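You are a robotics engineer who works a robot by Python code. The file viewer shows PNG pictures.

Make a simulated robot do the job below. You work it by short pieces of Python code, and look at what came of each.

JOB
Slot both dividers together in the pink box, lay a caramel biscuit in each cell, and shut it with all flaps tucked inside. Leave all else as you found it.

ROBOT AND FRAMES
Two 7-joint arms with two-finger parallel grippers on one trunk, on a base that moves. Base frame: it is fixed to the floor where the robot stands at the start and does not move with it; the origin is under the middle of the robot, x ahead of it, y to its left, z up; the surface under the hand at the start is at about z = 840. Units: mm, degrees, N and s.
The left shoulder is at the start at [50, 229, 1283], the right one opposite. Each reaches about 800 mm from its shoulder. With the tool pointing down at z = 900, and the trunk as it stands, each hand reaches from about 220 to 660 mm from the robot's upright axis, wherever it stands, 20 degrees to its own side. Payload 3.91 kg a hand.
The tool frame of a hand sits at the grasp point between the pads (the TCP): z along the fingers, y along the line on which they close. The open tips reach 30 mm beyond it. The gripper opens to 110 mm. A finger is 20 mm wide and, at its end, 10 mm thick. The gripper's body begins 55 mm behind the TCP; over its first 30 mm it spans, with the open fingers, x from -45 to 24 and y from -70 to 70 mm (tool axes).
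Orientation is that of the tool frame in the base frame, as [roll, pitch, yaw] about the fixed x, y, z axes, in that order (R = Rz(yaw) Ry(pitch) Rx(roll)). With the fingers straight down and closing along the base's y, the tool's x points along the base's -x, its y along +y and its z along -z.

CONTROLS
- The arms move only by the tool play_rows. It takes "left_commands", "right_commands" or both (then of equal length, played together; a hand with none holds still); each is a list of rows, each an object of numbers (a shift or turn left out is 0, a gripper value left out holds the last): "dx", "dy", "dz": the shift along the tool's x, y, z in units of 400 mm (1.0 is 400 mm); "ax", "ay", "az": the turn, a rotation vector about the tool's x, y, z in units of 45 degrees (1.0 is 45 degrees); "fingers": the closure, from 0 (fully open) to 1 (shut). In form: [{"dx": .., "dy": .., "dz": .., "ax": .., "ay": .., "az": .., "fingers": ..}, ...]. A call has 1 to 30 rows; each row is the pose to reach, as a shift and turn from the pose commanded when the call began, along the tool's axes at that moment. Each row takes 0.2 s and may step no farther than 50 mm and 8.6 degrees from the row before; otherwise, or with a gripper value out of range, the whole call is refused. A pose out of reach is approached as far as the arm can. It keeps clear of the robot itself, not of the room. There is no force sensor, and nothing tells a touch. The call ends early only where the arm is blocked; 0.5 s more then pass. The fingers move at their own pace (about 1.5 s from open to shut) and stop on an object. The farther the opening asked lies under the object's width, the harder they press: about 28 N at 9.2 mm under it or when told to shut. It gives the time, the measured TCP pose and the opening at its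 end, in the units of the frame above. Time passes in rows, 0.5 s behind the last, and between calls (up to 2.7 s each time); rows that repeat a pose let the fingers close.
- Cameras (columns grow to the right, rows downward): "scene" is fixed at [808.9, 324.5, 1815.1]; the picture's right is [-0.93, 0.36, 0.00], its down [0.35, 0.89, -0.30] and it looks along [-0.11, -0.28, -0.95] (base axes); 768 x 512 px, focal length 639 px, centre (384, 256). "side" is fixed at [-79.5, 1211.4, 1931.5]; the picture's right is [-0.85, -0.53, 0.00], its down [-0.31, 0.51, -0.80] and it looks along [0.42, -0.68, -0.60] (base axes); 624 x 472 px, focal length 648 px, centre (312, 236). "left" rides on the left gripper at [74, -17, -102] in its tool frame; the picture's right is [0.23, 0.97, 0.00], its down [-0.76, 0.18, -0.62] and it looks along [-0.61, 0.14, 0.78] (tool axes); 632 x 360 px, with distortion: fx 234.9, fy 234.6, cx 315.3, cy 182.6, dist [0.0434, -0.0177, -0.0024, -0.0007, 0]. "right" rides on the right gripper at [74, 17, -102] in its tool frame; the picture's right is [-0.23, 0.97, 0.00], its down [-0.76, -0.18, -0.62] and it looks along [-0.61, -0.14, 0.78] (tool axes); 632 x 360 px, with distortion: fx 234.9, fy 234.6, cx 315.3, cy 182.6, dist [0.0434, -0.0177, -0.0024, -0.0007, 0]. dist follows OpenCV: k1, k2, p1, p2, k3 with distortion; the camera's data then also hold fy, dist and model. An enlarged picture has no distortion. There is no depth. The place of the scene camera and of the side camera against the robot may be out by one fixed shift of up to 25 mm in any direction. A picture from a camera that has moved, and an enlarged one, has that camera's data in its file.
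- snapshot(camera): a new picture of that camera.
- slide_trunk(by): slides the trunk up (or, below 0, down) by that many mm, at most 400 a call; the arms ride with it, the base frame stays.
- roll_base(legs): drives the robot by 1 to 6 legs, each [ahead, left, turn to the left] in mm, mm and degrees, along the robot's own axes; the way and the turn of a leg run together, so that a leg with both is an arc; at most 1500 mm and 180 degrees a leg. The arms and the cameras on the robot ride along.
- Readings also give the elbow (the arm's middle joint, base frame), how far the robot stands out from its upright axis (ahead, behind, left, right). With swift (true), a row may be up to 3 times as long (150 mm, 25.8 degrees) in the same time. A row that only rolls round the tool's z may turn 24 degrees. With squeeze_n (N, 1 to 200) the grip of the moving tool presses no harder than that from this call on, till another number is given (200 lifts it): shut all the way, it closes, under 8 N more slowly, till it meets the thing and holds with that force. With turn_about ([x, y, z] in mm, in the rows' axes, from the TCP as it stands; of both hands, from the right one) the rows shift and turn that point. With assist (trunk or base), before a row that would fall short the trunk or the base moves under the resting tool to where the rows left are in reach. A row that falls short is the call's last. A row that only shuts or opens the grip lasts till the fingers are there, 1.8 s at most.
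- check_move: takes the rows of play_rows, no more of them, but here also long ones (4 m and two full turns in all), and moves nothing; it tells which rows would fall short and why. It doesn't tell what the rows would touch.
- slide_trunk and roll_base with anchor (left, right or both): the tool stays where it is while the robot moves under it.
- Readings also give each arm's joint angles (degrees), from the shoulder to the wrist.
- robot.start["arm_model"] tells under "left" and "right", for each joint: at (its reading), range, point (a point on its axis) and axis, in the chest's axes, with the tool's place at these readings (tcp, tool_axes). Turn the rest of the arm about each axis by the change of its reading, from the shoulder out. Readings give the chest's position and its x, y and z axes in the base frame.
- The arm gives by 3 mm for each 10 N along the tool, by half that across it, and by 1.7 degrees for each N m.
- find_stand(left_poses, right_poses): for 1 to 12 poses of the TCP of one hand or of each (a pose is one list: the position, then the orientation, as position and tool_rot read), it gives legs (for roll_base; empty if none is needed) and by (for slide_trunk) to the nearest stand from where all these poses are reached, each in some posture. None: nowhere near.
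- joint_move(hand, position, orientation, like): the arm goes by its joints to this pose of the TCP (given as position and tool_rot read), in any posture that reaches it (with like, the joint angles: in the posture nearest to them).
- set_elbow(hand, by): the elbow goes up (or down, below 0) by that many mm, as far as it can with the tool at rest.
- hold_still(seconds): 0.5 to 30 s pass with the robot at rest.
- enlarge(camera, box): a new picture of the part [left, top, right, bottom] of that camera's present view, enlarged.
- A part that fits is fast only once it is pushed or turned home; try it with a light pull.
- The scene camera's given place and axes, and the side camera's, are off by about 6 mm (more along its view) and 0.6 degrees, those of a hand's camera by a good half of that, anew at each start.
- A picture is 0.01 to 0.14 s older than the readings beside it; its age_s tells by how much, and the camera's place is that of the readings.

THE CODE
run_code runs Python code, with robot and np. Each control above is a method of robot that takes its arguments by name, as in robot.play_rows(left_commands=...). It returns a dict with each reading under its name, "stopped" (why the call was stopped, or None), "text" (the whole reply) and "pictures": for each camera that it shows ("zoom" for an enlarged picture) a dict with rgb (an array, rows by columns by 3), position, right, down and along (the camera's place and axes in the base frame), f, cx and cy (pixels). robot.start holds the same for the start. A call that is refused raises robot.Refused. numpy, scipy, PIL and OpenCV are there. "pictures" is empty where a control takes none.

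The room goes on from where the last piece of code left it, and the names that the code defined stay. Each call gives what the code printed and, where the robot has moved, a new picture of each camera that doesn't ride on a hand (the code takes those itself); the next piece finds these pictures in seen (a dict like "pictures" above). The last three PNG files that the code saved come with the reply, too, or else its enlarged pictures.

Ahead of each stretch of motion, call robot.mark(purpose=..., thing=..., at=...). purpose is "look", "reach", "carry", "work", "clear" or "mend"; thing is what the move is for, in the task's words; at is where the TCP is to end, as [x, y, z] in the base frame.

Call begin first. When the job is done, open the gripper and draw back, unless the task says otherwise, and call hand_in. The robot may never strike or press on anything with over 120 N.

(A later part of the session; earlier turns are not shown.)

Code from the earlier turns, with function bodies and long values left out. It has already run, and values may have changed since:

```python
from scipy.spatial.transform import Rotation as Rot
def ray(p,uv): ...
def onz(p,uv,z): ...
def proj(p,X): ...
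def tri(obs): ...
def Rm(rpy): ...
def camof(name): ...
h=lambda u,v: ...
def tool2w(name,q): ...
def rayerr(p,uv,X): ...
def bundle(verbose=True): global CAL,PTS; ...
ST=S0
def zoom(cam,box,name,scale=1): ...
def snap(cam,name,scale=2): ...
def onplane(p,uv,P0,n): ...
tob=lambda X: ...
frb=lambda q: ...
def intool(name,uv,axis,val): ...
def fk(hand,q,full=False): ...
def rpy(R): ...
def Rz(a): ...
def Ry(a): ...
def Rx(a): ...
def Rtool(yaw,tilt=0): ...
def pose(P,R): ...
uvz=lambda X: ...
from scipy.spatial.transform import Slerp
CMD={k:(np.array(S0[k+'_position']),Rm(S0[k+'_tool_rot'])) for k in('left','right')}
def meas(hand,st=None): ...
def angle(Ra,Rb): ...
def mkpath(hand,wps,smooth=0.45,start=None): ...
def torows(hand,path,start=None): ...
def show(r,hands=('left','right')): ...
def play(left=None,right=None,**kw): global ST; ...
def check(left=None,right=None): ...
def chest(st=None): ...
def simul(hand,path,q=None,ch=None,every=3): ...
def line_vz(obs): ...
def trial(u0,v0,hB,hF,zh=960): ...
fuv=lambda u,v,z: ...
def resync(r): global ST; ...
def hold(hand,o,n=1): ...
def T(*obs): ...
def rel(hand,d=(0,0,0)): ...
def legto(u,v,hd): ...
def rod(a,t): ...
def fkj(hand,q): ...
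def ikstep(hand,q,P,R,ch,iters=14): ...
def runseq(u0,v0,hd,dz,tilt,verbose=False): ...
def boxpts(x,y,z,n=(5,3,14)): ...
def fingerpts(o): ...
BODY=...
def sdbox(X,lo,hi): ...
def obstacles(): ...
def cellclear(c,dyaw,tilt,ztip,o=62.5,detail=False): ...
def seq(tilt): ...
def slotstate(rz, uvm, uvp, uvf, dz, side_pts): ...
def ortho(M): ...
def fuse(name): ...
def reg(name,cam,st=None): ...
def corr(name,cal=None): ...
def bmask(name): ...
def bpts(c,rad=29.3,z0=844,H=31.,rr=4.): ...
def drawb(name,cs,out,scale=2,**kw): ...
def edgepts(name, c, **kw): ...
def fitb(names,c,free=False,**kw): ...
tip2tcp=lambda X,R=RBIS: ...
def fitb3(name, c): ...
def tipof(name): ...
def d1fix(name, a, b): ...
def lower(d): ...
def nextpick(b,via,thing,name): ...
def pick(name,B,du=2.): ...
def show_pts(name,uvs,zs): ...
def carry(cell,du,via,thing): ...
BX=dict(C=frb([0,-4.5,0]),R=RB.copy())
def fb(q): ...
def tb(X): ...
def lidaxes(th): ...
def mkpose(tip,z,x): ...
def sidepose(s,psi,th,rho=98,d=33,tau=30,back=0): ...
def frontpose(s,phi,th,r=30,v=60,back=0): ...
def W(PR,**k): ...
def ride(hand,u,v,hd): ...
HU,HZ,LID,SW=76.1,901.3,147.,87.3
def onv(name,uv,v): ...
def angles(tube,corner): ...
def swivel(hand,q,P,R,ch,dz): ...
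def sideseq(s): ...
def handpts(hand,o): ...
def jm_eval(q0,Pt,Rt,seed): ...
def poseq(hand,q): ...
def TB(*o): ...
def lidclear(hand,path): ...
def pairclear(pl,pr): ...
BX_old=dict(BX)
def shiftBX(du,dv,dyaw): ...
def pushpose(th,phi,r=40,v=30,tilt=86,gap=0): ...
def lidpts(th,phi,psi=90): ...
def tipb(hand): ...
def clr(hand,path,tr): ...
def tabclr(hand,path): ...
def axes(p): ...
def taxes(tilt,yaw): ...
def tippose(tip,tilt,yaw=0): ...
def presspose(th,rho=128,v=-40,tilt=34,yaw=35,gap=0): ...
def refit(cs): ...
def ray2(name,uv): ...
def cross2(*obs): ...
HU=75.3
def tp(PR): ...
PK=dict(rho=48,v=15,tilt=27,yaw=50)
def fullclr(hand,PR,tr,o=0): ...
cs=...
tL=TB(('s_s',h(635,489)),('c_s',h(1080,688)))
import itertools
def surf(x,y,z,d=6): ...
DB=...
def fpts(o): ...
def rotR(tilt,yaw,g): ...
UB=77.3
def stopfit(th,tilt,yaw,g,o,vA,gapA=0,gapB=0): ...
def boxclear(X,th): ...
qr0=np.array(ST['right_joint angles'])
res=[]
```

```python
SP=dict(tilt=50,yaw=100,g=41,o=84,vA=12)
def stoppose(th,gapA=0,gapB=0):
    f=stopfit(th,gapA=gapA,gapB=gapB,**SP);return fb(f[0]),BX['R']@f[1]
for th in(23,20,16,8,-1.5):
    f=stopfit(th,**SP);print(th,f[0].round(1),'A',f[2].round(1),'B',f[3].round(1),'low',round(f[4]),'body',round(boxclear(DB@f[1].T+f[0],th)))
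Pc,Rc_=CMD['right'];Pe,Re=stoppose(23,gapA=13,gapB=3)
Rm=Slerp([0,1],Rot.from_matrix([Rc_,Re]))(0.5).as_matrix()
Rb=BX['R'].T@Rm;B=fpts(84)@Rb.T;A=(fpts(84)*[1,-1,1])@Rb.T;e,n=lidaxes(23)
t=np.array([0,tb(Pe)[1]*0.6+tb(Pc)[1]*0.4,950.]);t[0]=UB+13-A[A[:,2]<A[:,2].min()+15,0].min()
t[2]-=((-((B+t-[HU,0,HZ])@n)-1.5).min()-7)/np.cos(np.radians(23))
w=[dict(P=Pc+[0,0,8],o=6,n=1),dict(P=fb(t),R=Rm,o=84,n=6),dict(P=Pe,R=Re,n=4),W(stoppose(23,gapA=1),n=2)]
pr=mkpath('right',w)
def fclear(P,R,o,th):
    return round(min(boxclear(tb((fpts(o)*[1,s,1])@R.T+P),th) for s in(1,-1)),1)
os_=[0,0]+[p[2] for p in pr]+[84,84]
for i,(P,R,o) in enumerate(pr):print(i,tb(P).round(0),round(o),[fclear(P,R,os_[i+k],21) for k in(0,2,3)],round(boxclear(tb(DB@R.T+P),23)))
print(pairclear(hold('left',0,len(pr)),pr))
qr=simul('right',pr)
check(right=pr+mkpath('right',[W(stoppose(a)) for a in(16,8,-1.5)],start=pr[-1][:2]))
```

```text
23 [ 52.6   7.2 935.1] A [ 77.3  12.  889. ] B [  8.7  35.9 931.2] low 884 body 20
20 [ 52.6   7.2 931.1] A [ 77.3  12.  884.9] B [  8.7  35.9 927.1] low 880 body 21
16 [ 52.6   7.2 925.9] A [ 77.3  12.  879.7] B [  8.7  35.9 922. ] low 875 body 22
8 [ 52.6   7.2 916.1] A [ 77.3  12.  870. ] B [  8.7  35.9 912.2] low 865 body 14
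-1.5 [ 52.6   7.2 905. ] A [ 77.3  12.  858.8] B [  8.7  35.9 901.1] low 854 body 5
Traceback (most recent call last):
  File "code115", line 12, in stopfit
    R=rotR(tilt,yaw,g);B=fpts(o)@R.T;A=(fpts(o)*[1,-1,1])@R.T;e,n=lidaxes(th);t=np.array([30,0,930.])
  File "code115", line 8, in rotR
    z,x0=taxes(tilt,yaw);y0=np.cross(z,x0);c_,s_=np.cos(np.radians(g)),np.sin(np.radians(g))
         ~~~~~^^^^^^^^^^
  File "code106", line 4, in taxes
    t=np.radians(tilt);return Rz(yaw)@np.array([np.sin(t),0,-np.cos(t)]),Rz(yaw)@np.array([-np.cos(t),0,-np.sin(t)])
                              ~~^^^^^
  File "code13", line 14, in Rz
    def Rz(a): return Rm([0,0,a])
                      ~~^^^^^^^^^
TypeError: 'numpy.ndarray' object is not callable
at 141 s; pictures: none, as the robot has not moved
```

```python
def Rm(a): return Rot.from_euler('xyz',a,degrees=True).as_matrix()
assert angle(Rm(ST['right_tool_rot']),CMD['right'][1])<1
SP=dict(tilt=48,yaw=100,g=41.5,o=82,vA=12)
for th in(23,20,16,8,-1.5):
    f=stopfit(th,**SP);print(th,f[0].round(1),'A',f[2].round(1),'B',f[3].round(1),'low',round(f[4]),'body',round(boxclear(DB@f[1].T+f[0],th)))
def plan_stop():
    O=SP['o']
    Pc,Rc_=CMD['right'];Pe,Re=stoppose(23,gapA=12,gapB=3)
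    Rmid=Slerp([0,1],Rot.from_matrix([Rc_,Re]))(0.5).as_matrix()
    Rb=BX['R'].T@Rmid;B=fpts(O)@Rb.T;A=(fpts(O)*[1,-1,1])@Rb.T;e,n=lidaxes(23)
    t=np.array([0,tb(Pe)[1]*0.6+tb(Pc)[1]*0.4,950.]);t[0]=UB+12-A[A[:,2]<A[:,2].min()+15,0].min()
    t[2]-=((-((B+t-[HU,0,HZ])@n)-1.5).min()-7)/np.cos(np.radians(23))
    return mkpath('right',[dict(P=Pc+[0,0,8],o=6,n=1),dict(P=fb(t),R=Rmid,o=O,n=6),dict(P=Pe,R=Re,n=4),W(stoppose(23,gapA=1),n=2)])
pr=plan_stop()
def fclear(P,R,o,th):
    return float(round(min(boxclear(tb((fpts(o)*[1,s,1])@R.T+P),th) for s in(1,-1)),1))
os_=[0,0]+[p[2] for p in pr]+[82,82]
for i,(P,R,o) in enumerate(pr):print(i,tb(P).round(0),round(o),[fclear(P,R,os_[i+k],21) for k in(0,2,3)],round(boxclear(tb(DB@R.T+P),23)))
print(pairclear(hold('left',0,len(pr)),pr))
qr=simul('right',pr)
check(right=pr+mkpath('right',[W(stoppose(a)) for a in(16,8,-1.5)],start=pr[-1][:2]))
```

```text
23 [ 53.4   8.7 935.9] A [ 77.3  12.  890.1] B [ 10.5  37.1 930.4] low 885 body 21
20 [ 53.4   8.7 931.9] A [ 77.3  12.  886.1] B [ 10.5  37.1 926.5] low 881 body 22
16 [ 53.4   8.7 926.9] A [ 77.3  12.  881.1] B [ 10.5  37.1 921.4] low 876 body 24
8 [ 53.4   8.7 917.4] A [ 77.3  12.  871.5] B [ 10.5  37.1 911.9] low 867 body 18
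-1.5 [ 53.4   8.7 906.6] A [ 77.3  12.  860.7] B [ 10.5  37.1 901.1] low 856 body 9
0 [ 27.   8. 955.] 2 [0.4, 0.2, -0.9] 24
1 [ 29.   8. 959.] 9 [5.0, 3.7, 2.1] 27
2 [ 33.   8. 959.] 21 [6.1, 3.8, 2.4] 26
3 [ 39.   8. 958.] 33 [6.3, 3.9, 2.7] 25
4 [ 44.   8. 956.] 46 [6.5, 4.6, 3.6] 24
5 [ 49.   8. 955.] 58 [7.2, 5.7, 4.9] 24
6 [ 54.   8. 954.] 70 [8.4, 7.3, 6.7] 26
7 [ 59.   8. 952.] 82 [9.4, 8.8, 8.8] 27
8 [ 61.   8. 948.] 82 [8.7, 8.7, 8.7] 25
9 [ 62.   8. 944.] 82 [7.5, 7.5, 7.5] 24
10 [ 64.   9. 940.] 82 [6.4, 6.4, 6.4] 23
11 [ 65.   9. 936.] 82 [5.3, 5.3, 5.3] 23
12 [ 61.   9. 935.] 82 [4.1, 4.1, 4.1] 22
13 [ 56.   9. 935.] 82 [2.9, 2.9, 2.9] 21
14 [ 54.   9. 935.] 82 [1.0, 1.0, 1.0] 21
[68, 73, 79, 84, 90, 96, 102, 102, 104, 105, 106, 107, 104, 99, 97]
0 tcp uv [618.  201.7 955.1] q [ 54.  18. -67.  83.  51. -68.   8.] err 0.0 elbow uv [ 382. -104. 1111.]
3 tcp uv [629.8 201.4 957.5] q [ 54.  18. -64.  78.  59. -66.  -0.] err 0.0 elbow uv [ 384. -102. 1113.]
6 tcp uv [645.4 201.1 954. ] q [ 54.  15. -60.  68.  71. -65. -13.] err 0.0 elbow uv [ 388.  -91. 1113.]
9 tcp uv [653.5 201.1 944. ] q [ 54.  12. -55.  54.  83. -67. -30.] err 0.1 elbow uv [ 391.  -71. 1112.]
12 tcp uv [652.5 201.3 934.6] q [ 55.   7. -51.  41.  91. -72. -43.] err 0.1 elbow uv [ 396.  -49. 1115.]
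14 tcp uv [645.6 201.6 935.5] q [ 53.   9. -51.  45.  91. -72. -40.] err 0.0 elbow uv [ 392.  -57. 1109.]
every row is in reach
at 141 s; pictures: scene, side
```

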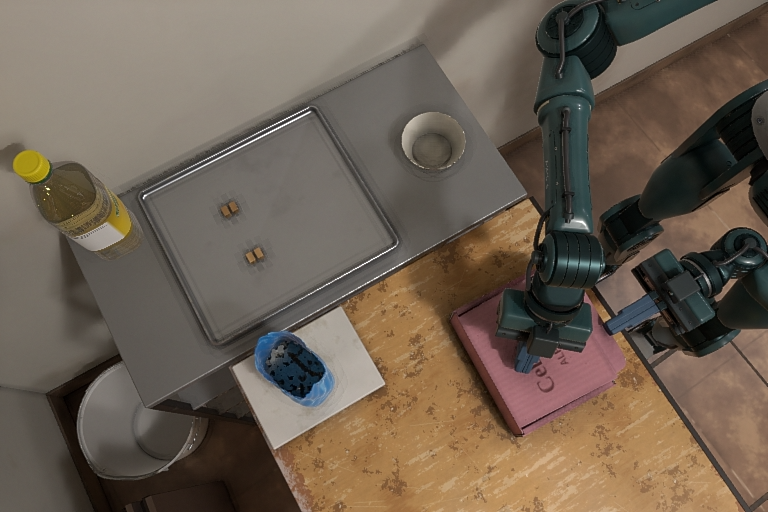

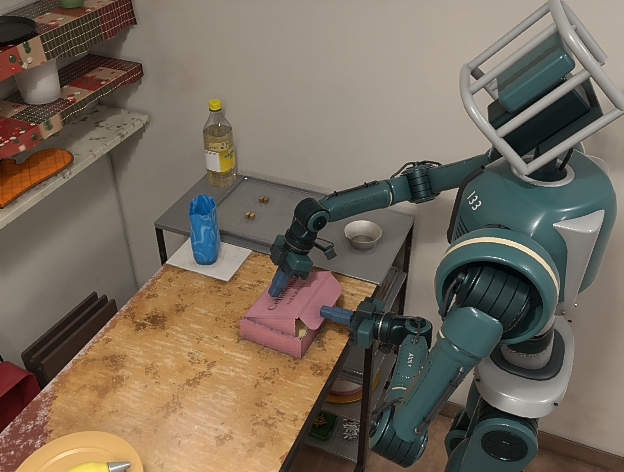

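```python
pr[0]=(pr[0][0]+[0,0,1.5],pr[0][1],0)
robot.mark(purpose='mend',thing='back wall and lid of the pink box',at=[float(x) for x in pr[-1][0]])
r=play(right=pr,squeeze_n=200)
zoom('scene',[430,230,650,450],'c_t',2);zoom('side',[226,250,356,372],'s_t',2);snap('right','r_t')
```

```text
t 144.4 stopped None base [54.6, 217.1, 8.1] chest z 1285.5 out [629.0, 295.0, 375.0, 331.0]
  right [610.7 291.  936.2] [143.8, 33.9, -126.9] open 81.7 err [ 0.5 -0.7  0.7] 0.25 | box [ 82.4  -5.1 936.2] elbow uv [ 391.3  -54.9 1112.2] q [53.8, 8.0, -51.3, 43.9, 91.1, -72.1, -41.3]
at 144 s; pictures: scene, side, c_t.png, s_t.png, r_t.png
```

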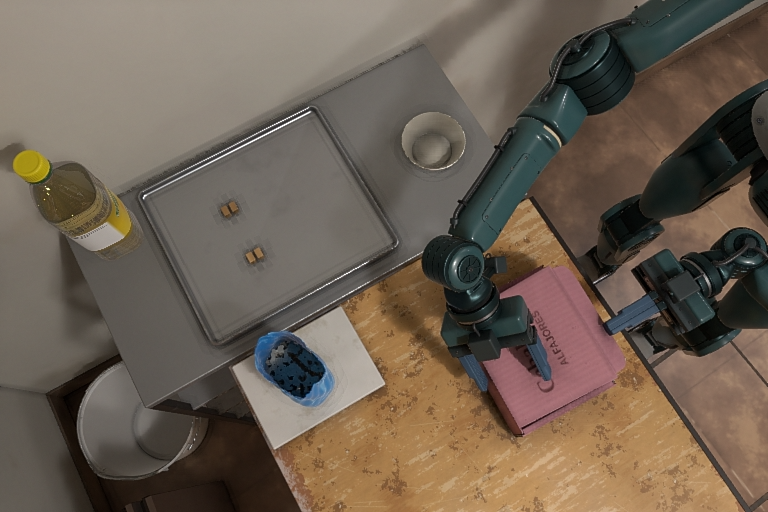

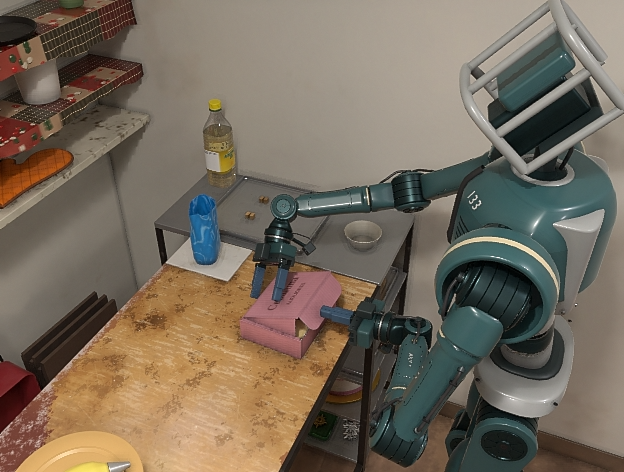

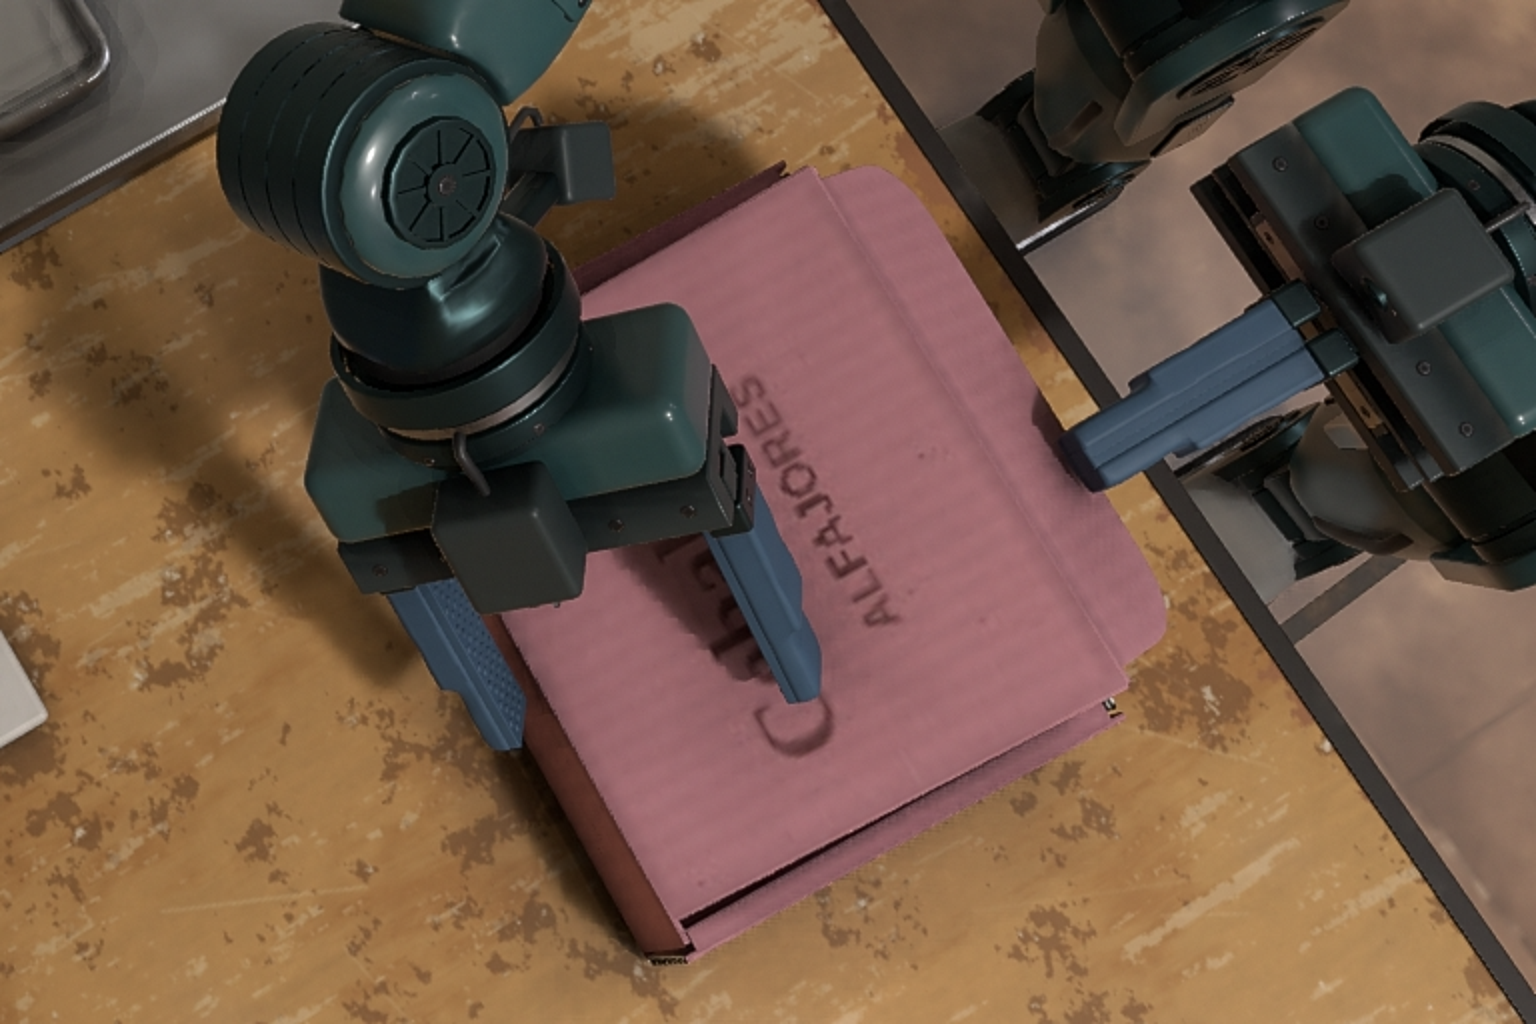

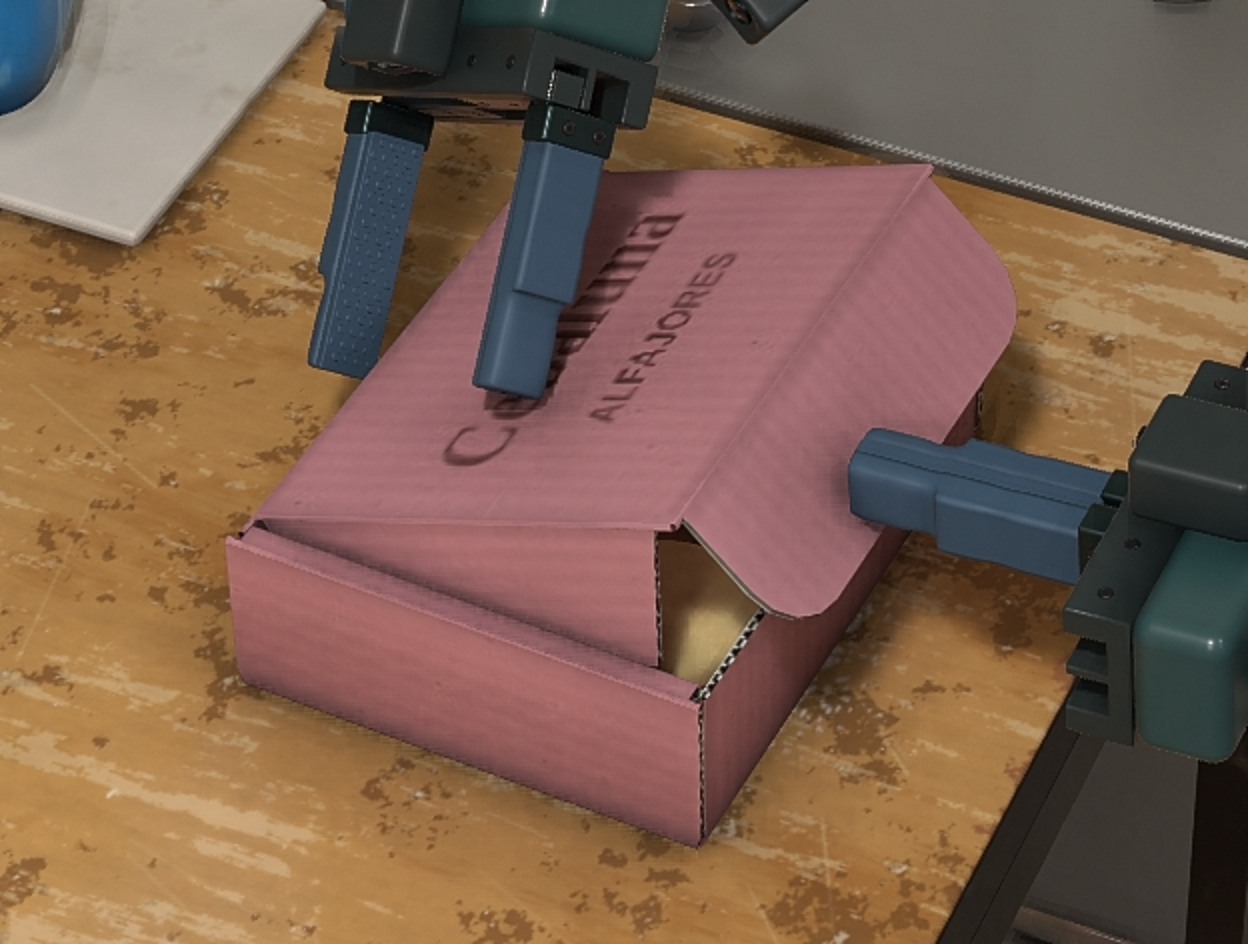

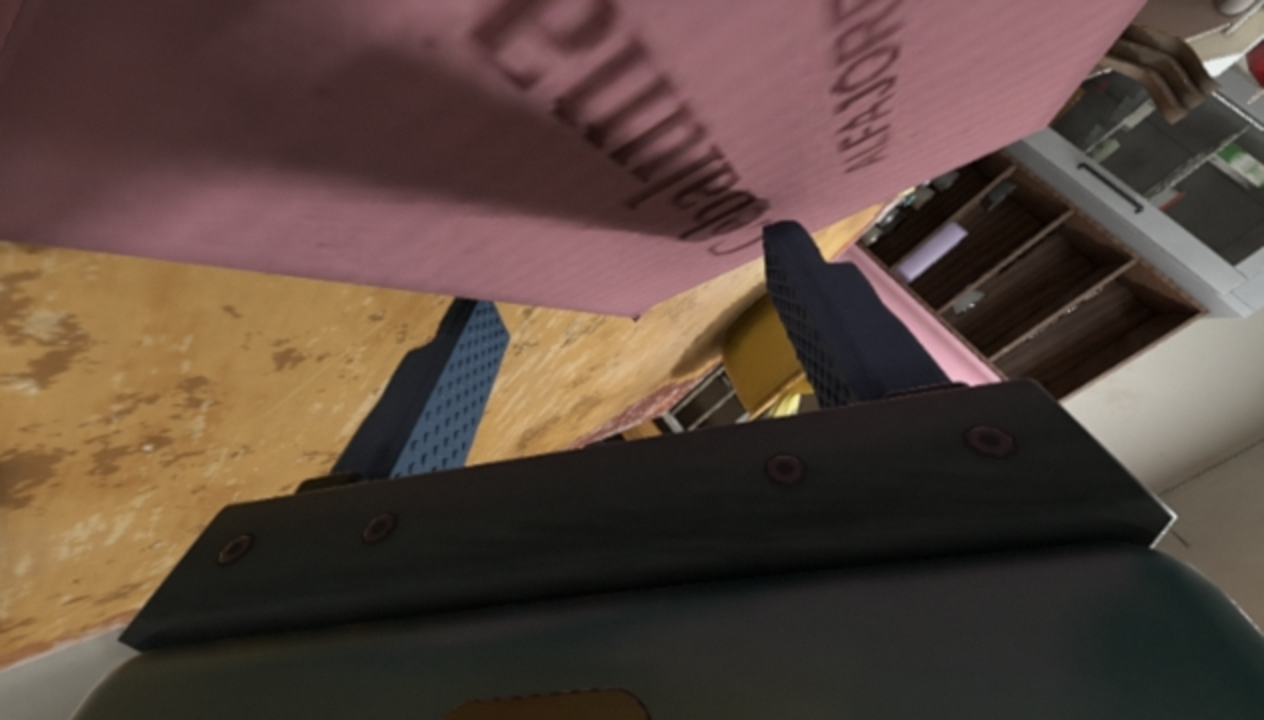

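```python
print(tipb('left'),tp(pushpose(20.6,61.5,r=40,gap=1.5)))
U_=BX['R'][:,0].copy()
def sh(PR,du): return PR[0]+U_*du,PR[1]
sched=[(21.5,70,-7),(22.5,80,-14),(23,91,-21)]
pl=mkpath('left',[W(sh(pushpose(a,b,r=40,gap=1.5),d),n=2) for a,b,d in sched])
pr=mkpath('right',[W(sh(stoppose(23.3,gapA=-0.5),d),n=2) for a,b,d in sched])
print([tp(p) for p in pl],min(pairclear(pl,pr)))
robot.mark(purpose='work',thing='front flap of the pink box',at=[float(x) for x in pl[-1][0]])
r=play(left=pl,right=pr)
zoom('scene',[440,230,660,450],'c_u',2);zoom('side',[236,260,356,372],'s_u',2);zoom('left',[170,0,460,200],'l_u',2)
```

```text
[-93.2  28.8 937.9] [-93.3  30.  938.5]
[array([-93.7,  29. , 937.6]), array([-94.9,  29.5, 937. ]), array([-96.2,  29.9, 936.2]), array([-96.9,  30. , 935.4]), array([-97.5,  30. , 934.4]), array([-97.8,  30. , 933.1]), array([-98. ,  30. , 931.9]), array([-98.1,  30. , 931.4])] 81
t 146.1 stopped None base [54.6, 217.1, 8.1] chest z 1285.5 out [608.0, 295.0, 382.0, 353.0]
  left [426.5 294.2 933.5] [-179.5, 86.1, -173.6] open 0.0 err [-0.1 -0.5  0. ] 0.21 | box [-99.5  24.3 933.5] elbow uv [ 231.4  528.8 1005.9] q [18.1, 22.0, -85.2, 102.6, -67.2, -80.2, 96.9]
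  right [588.3 287.8 936. ] [144.2, 33.9, -126.9] open 82.4 err [ 0.5 -1.7 -0.5] 0.46 | box [ 59.8  -5.1 936. ] elbow uv [ 377.9  -79.8 1098. ] q [50.0, 12.1, -51.7, 54.8, 89.5, -70.7, -35.7]
at 146 s; pictures: scene, side, c_u.png, s_u.png, l_u.png
```

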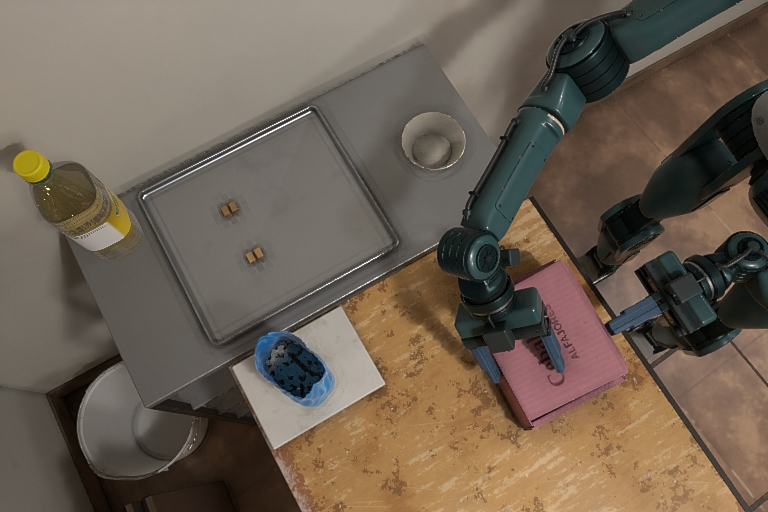

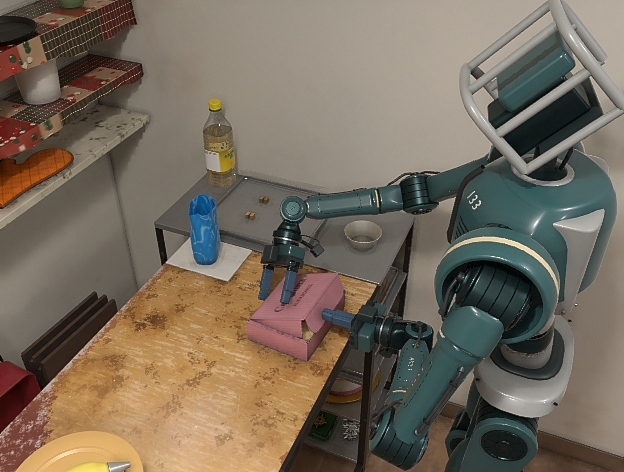

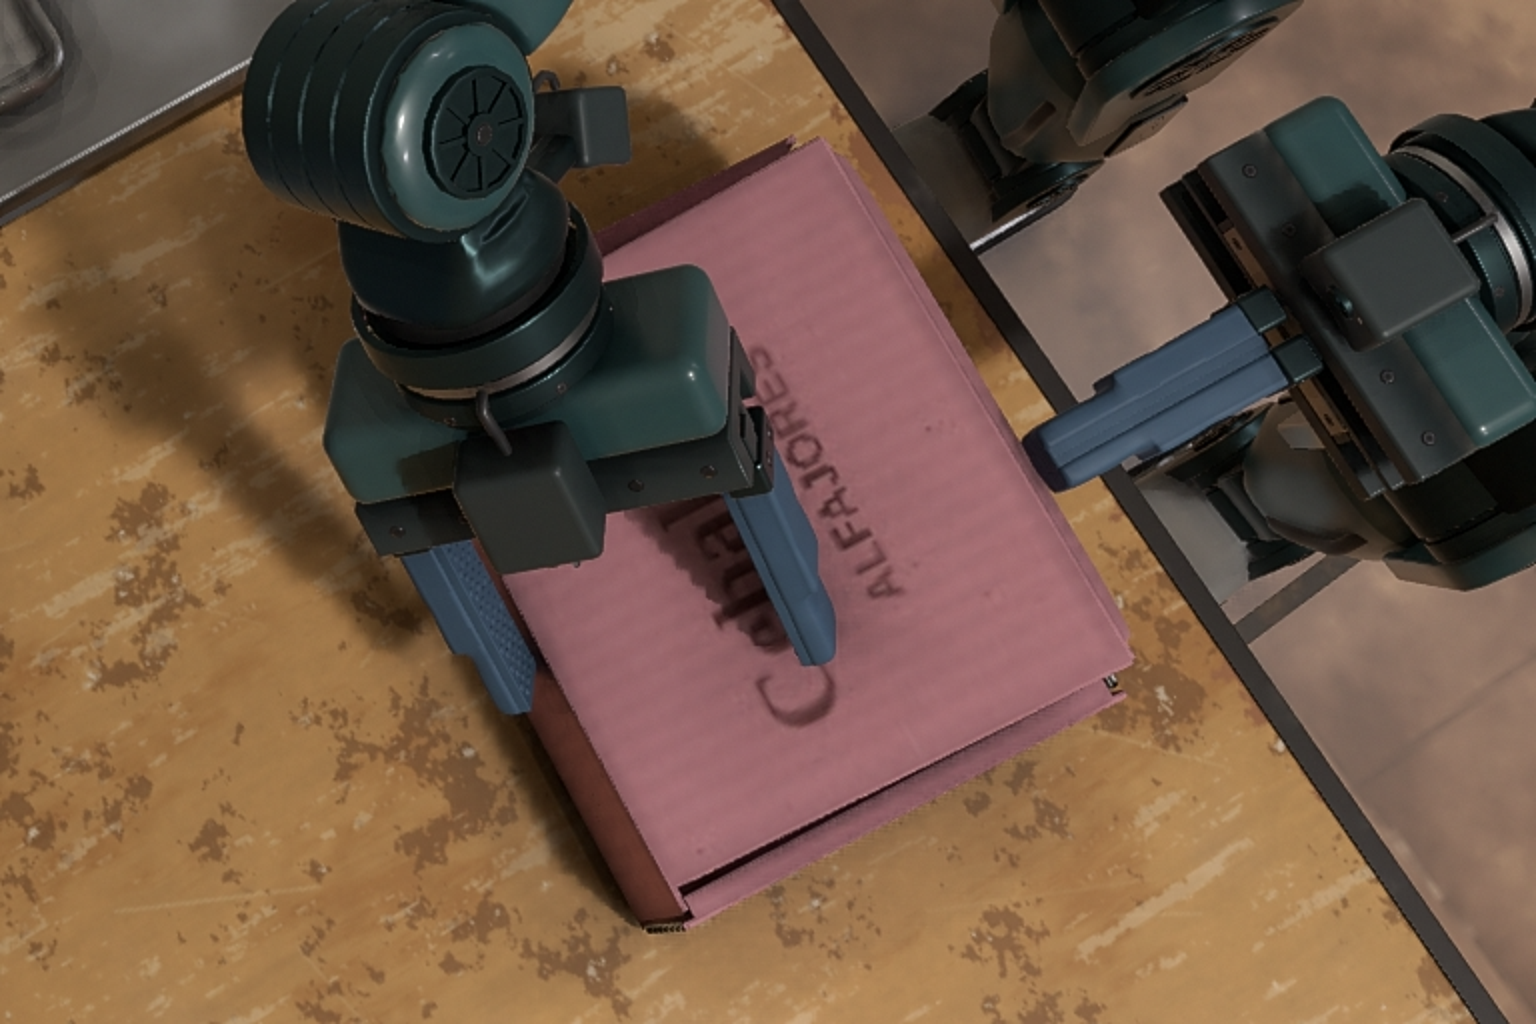

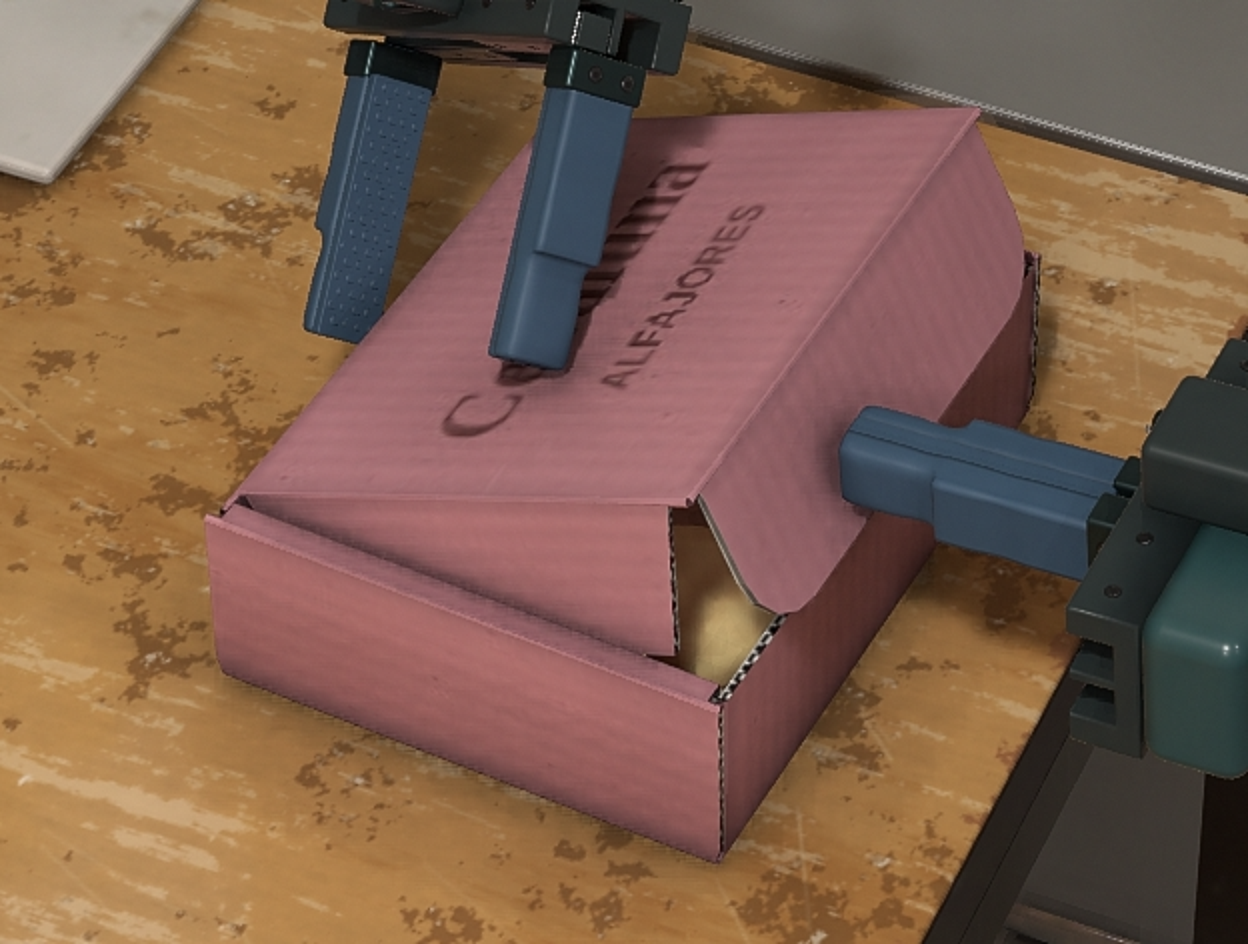

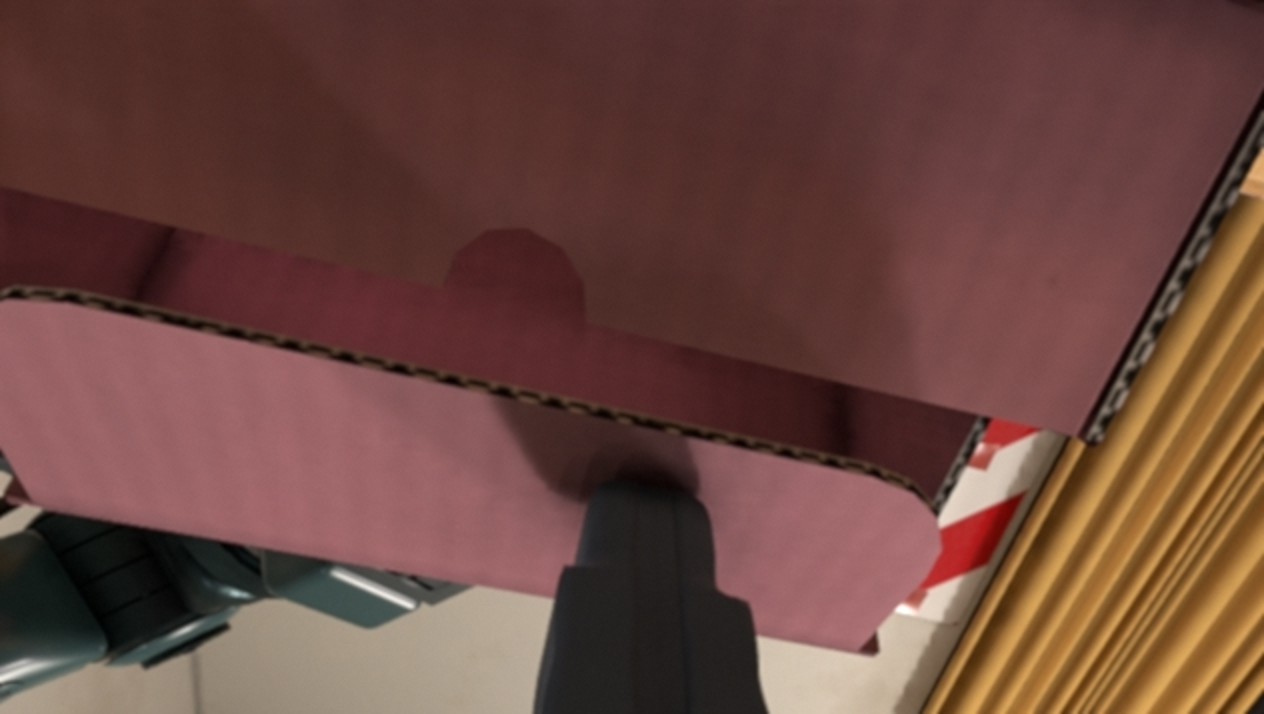

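```python
cs={'BL':T(('s_u',h(205,515)),('c_u',h(688,929)))[0],'FR':T(('s_u',h(1039,255)),('c_u',h(791,136)))[0],'FL':T(('s_u',h(721,705)),('c_u',h(1126,696)))[0]}
refit(cs)
tL=TB(('s_u',h(690,502)),('c_u',h(1131,659)));print('tube L',tL,np.degrees(np.arctan2(tL[0][2]-HZ,HU-tL[0][0])))
print('flap tip outer',cross2(('s_u',(835,565)),('c_u',(1098,574)),('l_u',(500,393))))
print('wall top',cross2(('l_u',(700,350)),('s_u',(755,655))))
print('left tip',tipb('left'),[tp(pushpose(22,a,r=40,gap=1.5)) for a in(86,88,90,102)])
print('right tcp',tb(CMD['right'][0]),stopfit(23.3,**SP)[0])
```

```text
{'BL': array([ 60.9,  97.4, 900.8]), 'FR': array([-97.5, -98.1, 899. ]), 'FL': array([-93.6, 100. , 900.5])}
shift [-18.4  -0.4] yaw -1.09
{'BL': array([ 77.4,  99.3, 900.8]), 'FR': array([-77.2, -99.2, 899. ]), 'FL': array([-77.1,  98.9, 900.5])}
tube L (array([-62.5,  86.6, 955.9]), array([0.1, 0.1])) 21.614778942786252
flap tip outer (array([-85.4, 910.6]), [0.2, 0.2, -0.2])
wall top (array([-77. , 900.2]), [0.0, -0.0])
left tip [-80.2  28.8 931.4] [array([-80.5,  30. , 930.4]), array([-79.3,  30. , 929.7]), array([-78.1,  30. , 929. ]), array([-70.3,  30. , 925.7])]
right tcp [ 50.2  10.  936.5] [ 53.4   8.7 936.3]
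at 146 s; pictures: none, as the robot has not moved
```

```python
U_=BX['R'][:,0].copy()
L0=CMD['left'];R0_=CMD['right'];Lm=pushpose(21.6,86.5,r=39.5,gap=1.5);Rm0=stoppose(23.3,gapA=-3.2)
print(tb(L0[0])-tb(Lm[0]),tb(R0_[0])-tb(Rm0[0]))
sched=[(21.7,96,39.5,-3,22.2,-3.7,0),(21.4,104.5,39.5,-6,21.4,-4.2,-1),(19.2,103.5,39,-6,19.2,-4.2,-2.5),(17,102,38,-6,17,-4.2,-2.5)]
pl=mkpath('left',[dict(P=L0[0]+pushpose(a,b,r=rr_,gap=1.5)[0]-Lm[0]+U_*d,n=2) for a,b,rr_,d,*_ in sched])
pr=mkpath('right',[dict(P=R0_[0]+stoppose(a2,gapA=ga,gapB=gb)[0]-Rm0[0]+U_*d,n=2) for a,b,rr_,d,a2,ga,gb in sched])
print([tp(p) for p in pl],[tb(p[0]).round(1) for p in pr],min(pairclear(pl,pr)))
assert tp(pl[-1])[2]>914
robot.mark(purpose='work',thing='front flap of the pink box',at=[float(x) for x in pl[-1][0]])
r=play(left=pl,right=pr)
zoom('scene',[440,230,660,450],'c_v',2);zoom('side',[236,260,356,372],'s_v',2);zoom('left',[170,0,460,200],'l_v',2)
```

```text
[-0.1 -1.7  1.8] [-0.1  1.3 -1.2]
[array([-79.7,  28.8, 930.9]), array([-78.5,  28.8, 929.7]), array([-77.2,  28.8, 928.4]), array([-76. ,  28.8, 927.1]), array([-75.2,  28.8, 925.7]), array([-75.4,  28.8, 923.6]), array([-75.9,  28.8, 921.3]), array([-76.4,  28.8, 919.2]), array([-76.9,  28.8, 917.3]), array([-77.1,  28.8, 916.5])] [array([ 49.5,  10. , 936.3]), array([ 48. ,  10. , 935.7]), array([ 46.4,  10. , 935. ]), array([ 44.8,  10. , 934.1]), array([ 43.4,  10. , 932.9]), array([ 43.2,  10. , 931. ]), array([ 43.2,  10. , 929. ]), array([ 43.2,  10. , 927.4]), array([ 43.2,  10. , 926.2]), array([ 43.2,  10. , 925.6])] 70
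t 148.4 stopped None base [54.6, 217.1, 8.1] chest z 1285.5 out [602.0, 295.0, 379.0, 355.0]
  left [429.6 295.3 918.9] [-179.5, 86.2, -173.5] open 0.0 err [-0.1  0.3  0.3] 0.35 | box [-96.2  25.  918.9] elbow uv [ 228.9  525.9 1005. ] q [17.8, 21.3, -85.3, 99.0, -68.2, -79.3, 99.7]
  right [584.6 288.5 929.5] [144.4, 34.5, -126.9] open 82.1 err [ 3.7 -0.4  3.9] 0.93 | box [ 56.2  -3.9 929.5] elbow uv [ 371.9  -79.  1089.1] q [48.7, 12.5, -51.7, 55.8, 89.1, -69.6, -36.1]
at 148 s; pictures: scene, side, c_v.png, s_v.png, l_v.png
```

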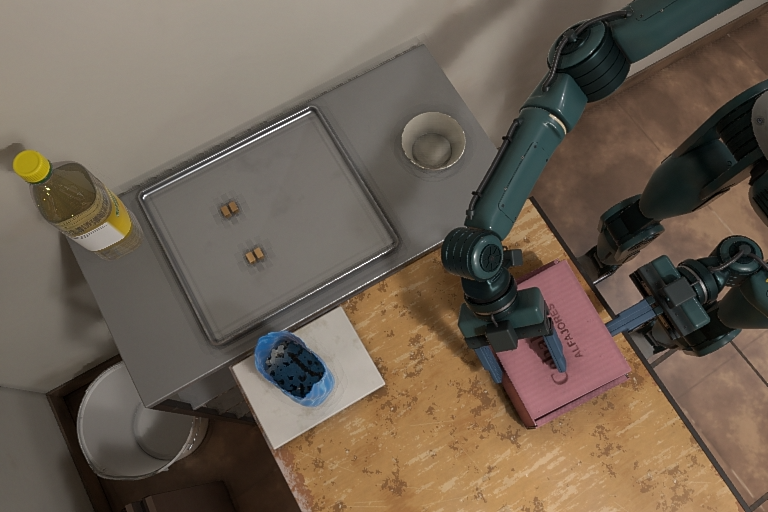

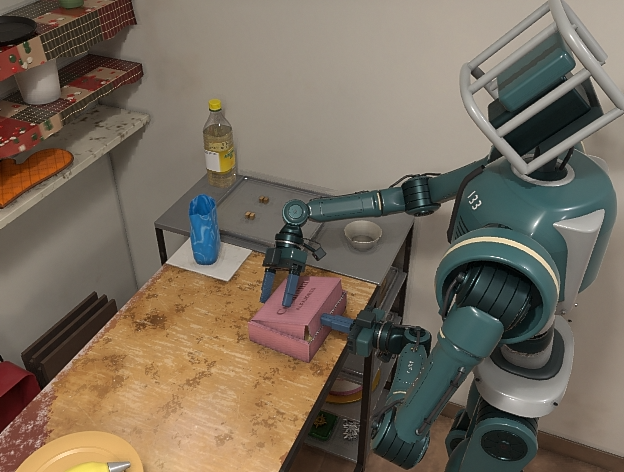

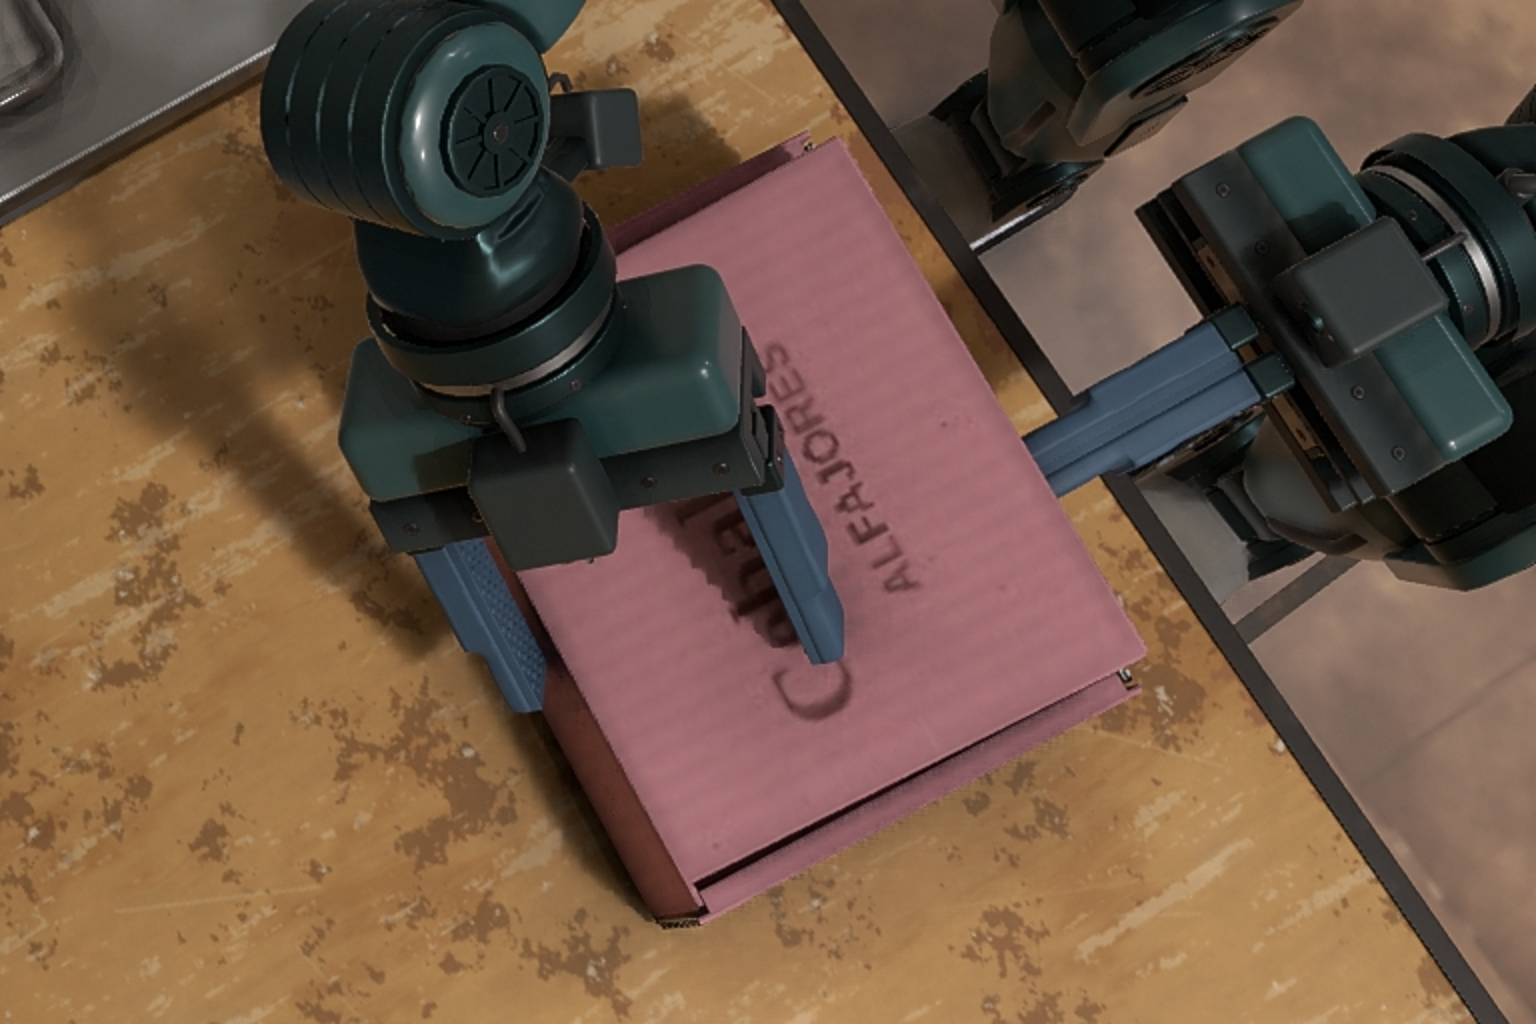

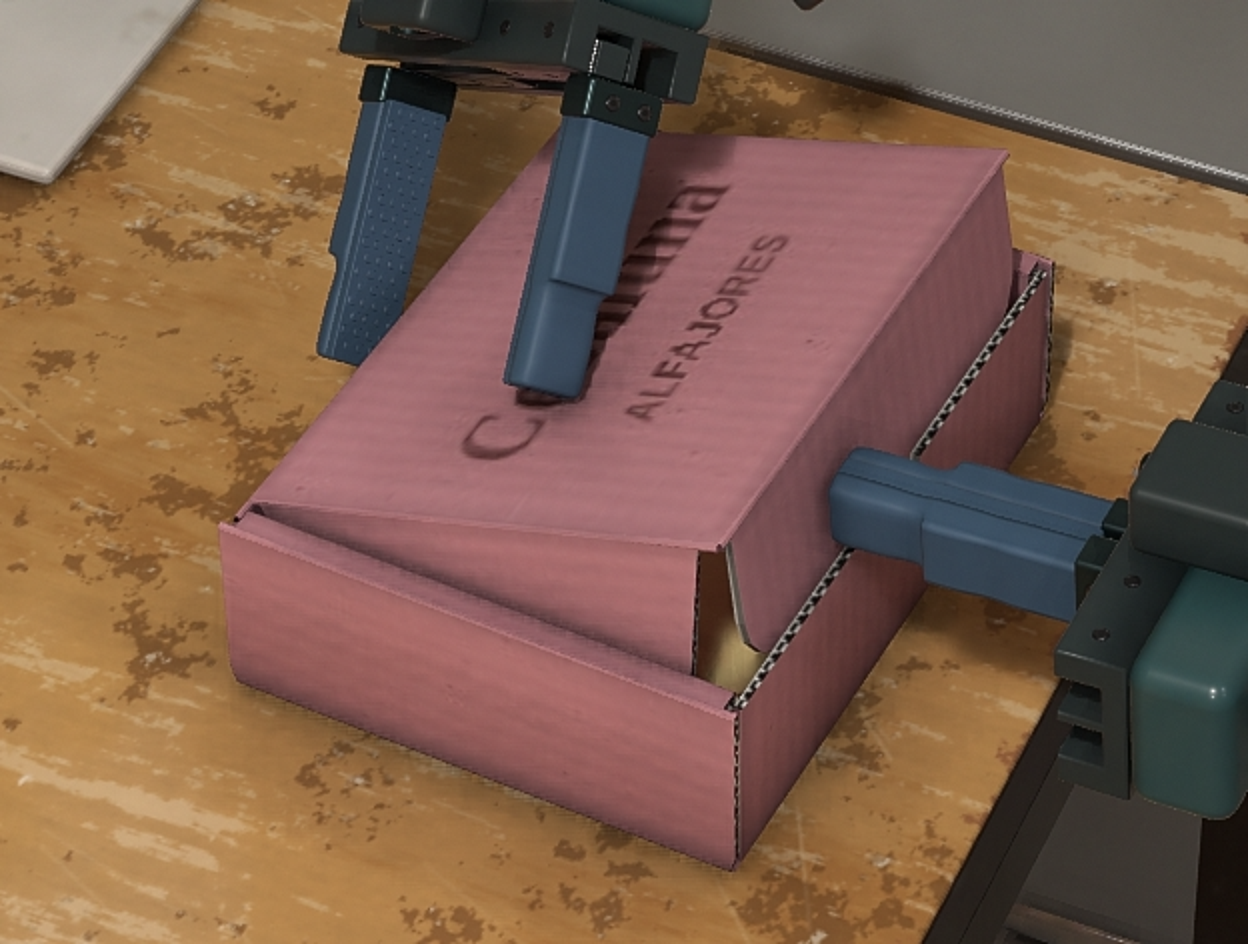

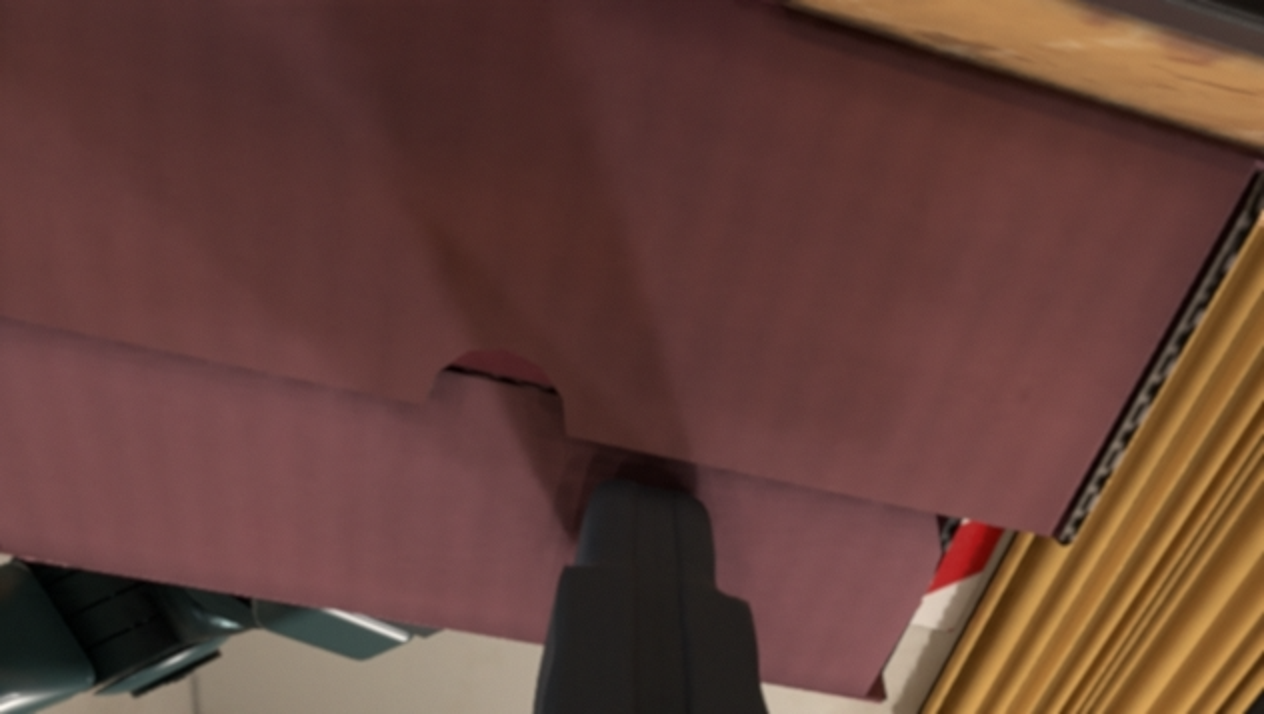

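```python
cs={'BL':T(('s_v',h(219,523)),('c_v',h(704,922)))[0],'FR':T(('s_v',h(1054,262)),('c_v',h(806,131)))[0],'FL':T(('s_v',h(737,714)),('c_v',h(1141,690)))[0]}
refit(cs)
tL=TB(('s_v',h(720,547)),('c_v',h(1145,652)));print('tube L',tL,np.degrees(np.arctan2(tL[0][2]-HZ,HU-tL[0][0])))
def Bpt(PR,o=82): return tb(PR[0]+PR[1]@np.array([10,o/2,30.]))
def Apt(PR,o=82): return tb(PR[0]+PR[1]@np.array([10,-o/2,30.]))
print('B cmd',Bpt(CMD['right']),'meas',Bpt(meas('right',ST)),'A cmd',Apt(CMD['right']),'meas',Apt(meas('right',ST)))
Rb=BX['R'].T@CMD['right'][1];print(np.degrees(np.arctan2(Rb[1,2],Rb[0,2])))
def bpose(th,rho,v,tilt,yaw,g,o=82,gap=0):
    e,n=lidaxes(th);R=rotR(tilt,yaw,g);C=np.array([HU,v,HZ])+rho*e-(1.5+gap)*n
    return fb(C-R@np.array([10,o/2,30.])),BX['R']@R
for tilt,g in((48,41.5),(45,36),(44,33)):
    PR=bpose(-1.5,68,38,tilt,101,g);X=tb(DB@PR[1].T+PR[0])
    print(tilt,g,'A',Apt(PR).round(1),'body-box',round(sdbox(X,[-77,-99,841],[77.3,99,903]).min()),'lowest',X[:,2].min().round())
```

```text
{'BL': array([ 72.3,  99.9, 900.7]), 'FR': array([-82.3, -98.4, 899. ]), 'FL': array([-82.2,  99.5, 900.2])}
shift [-5.1  0.6] yaw -0.02
{'BL': array([ 77.4,  99.3, 900.7]), 'FR': array([-77.2, -99.1, 899. ]), 'FL': array([-77.2,  98.8, 900.2])}
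tube L (array([-66.5,  86.9, 944.8]), array([0.1, 0.1])) 17.0544476157673
B cmd [  4.8  37.  920.2] meas [  8.6  36.4 923.4] A cmd [ 72.   13.2 879.8] meas [ 76.5  12.5 884.1]
101.11326798753656
48 41.5 A [ 74.5  14.  860.6] body-box 7 lowest 903.0
45 36 A [ 78.9  17.2 866.9] body-box 17 lowest 911.0
44 33 A [ 80.9  19.6 870. ] body-box 21 lowest 913.0
at 148 s; pictures: none, as the robot has not moved
```

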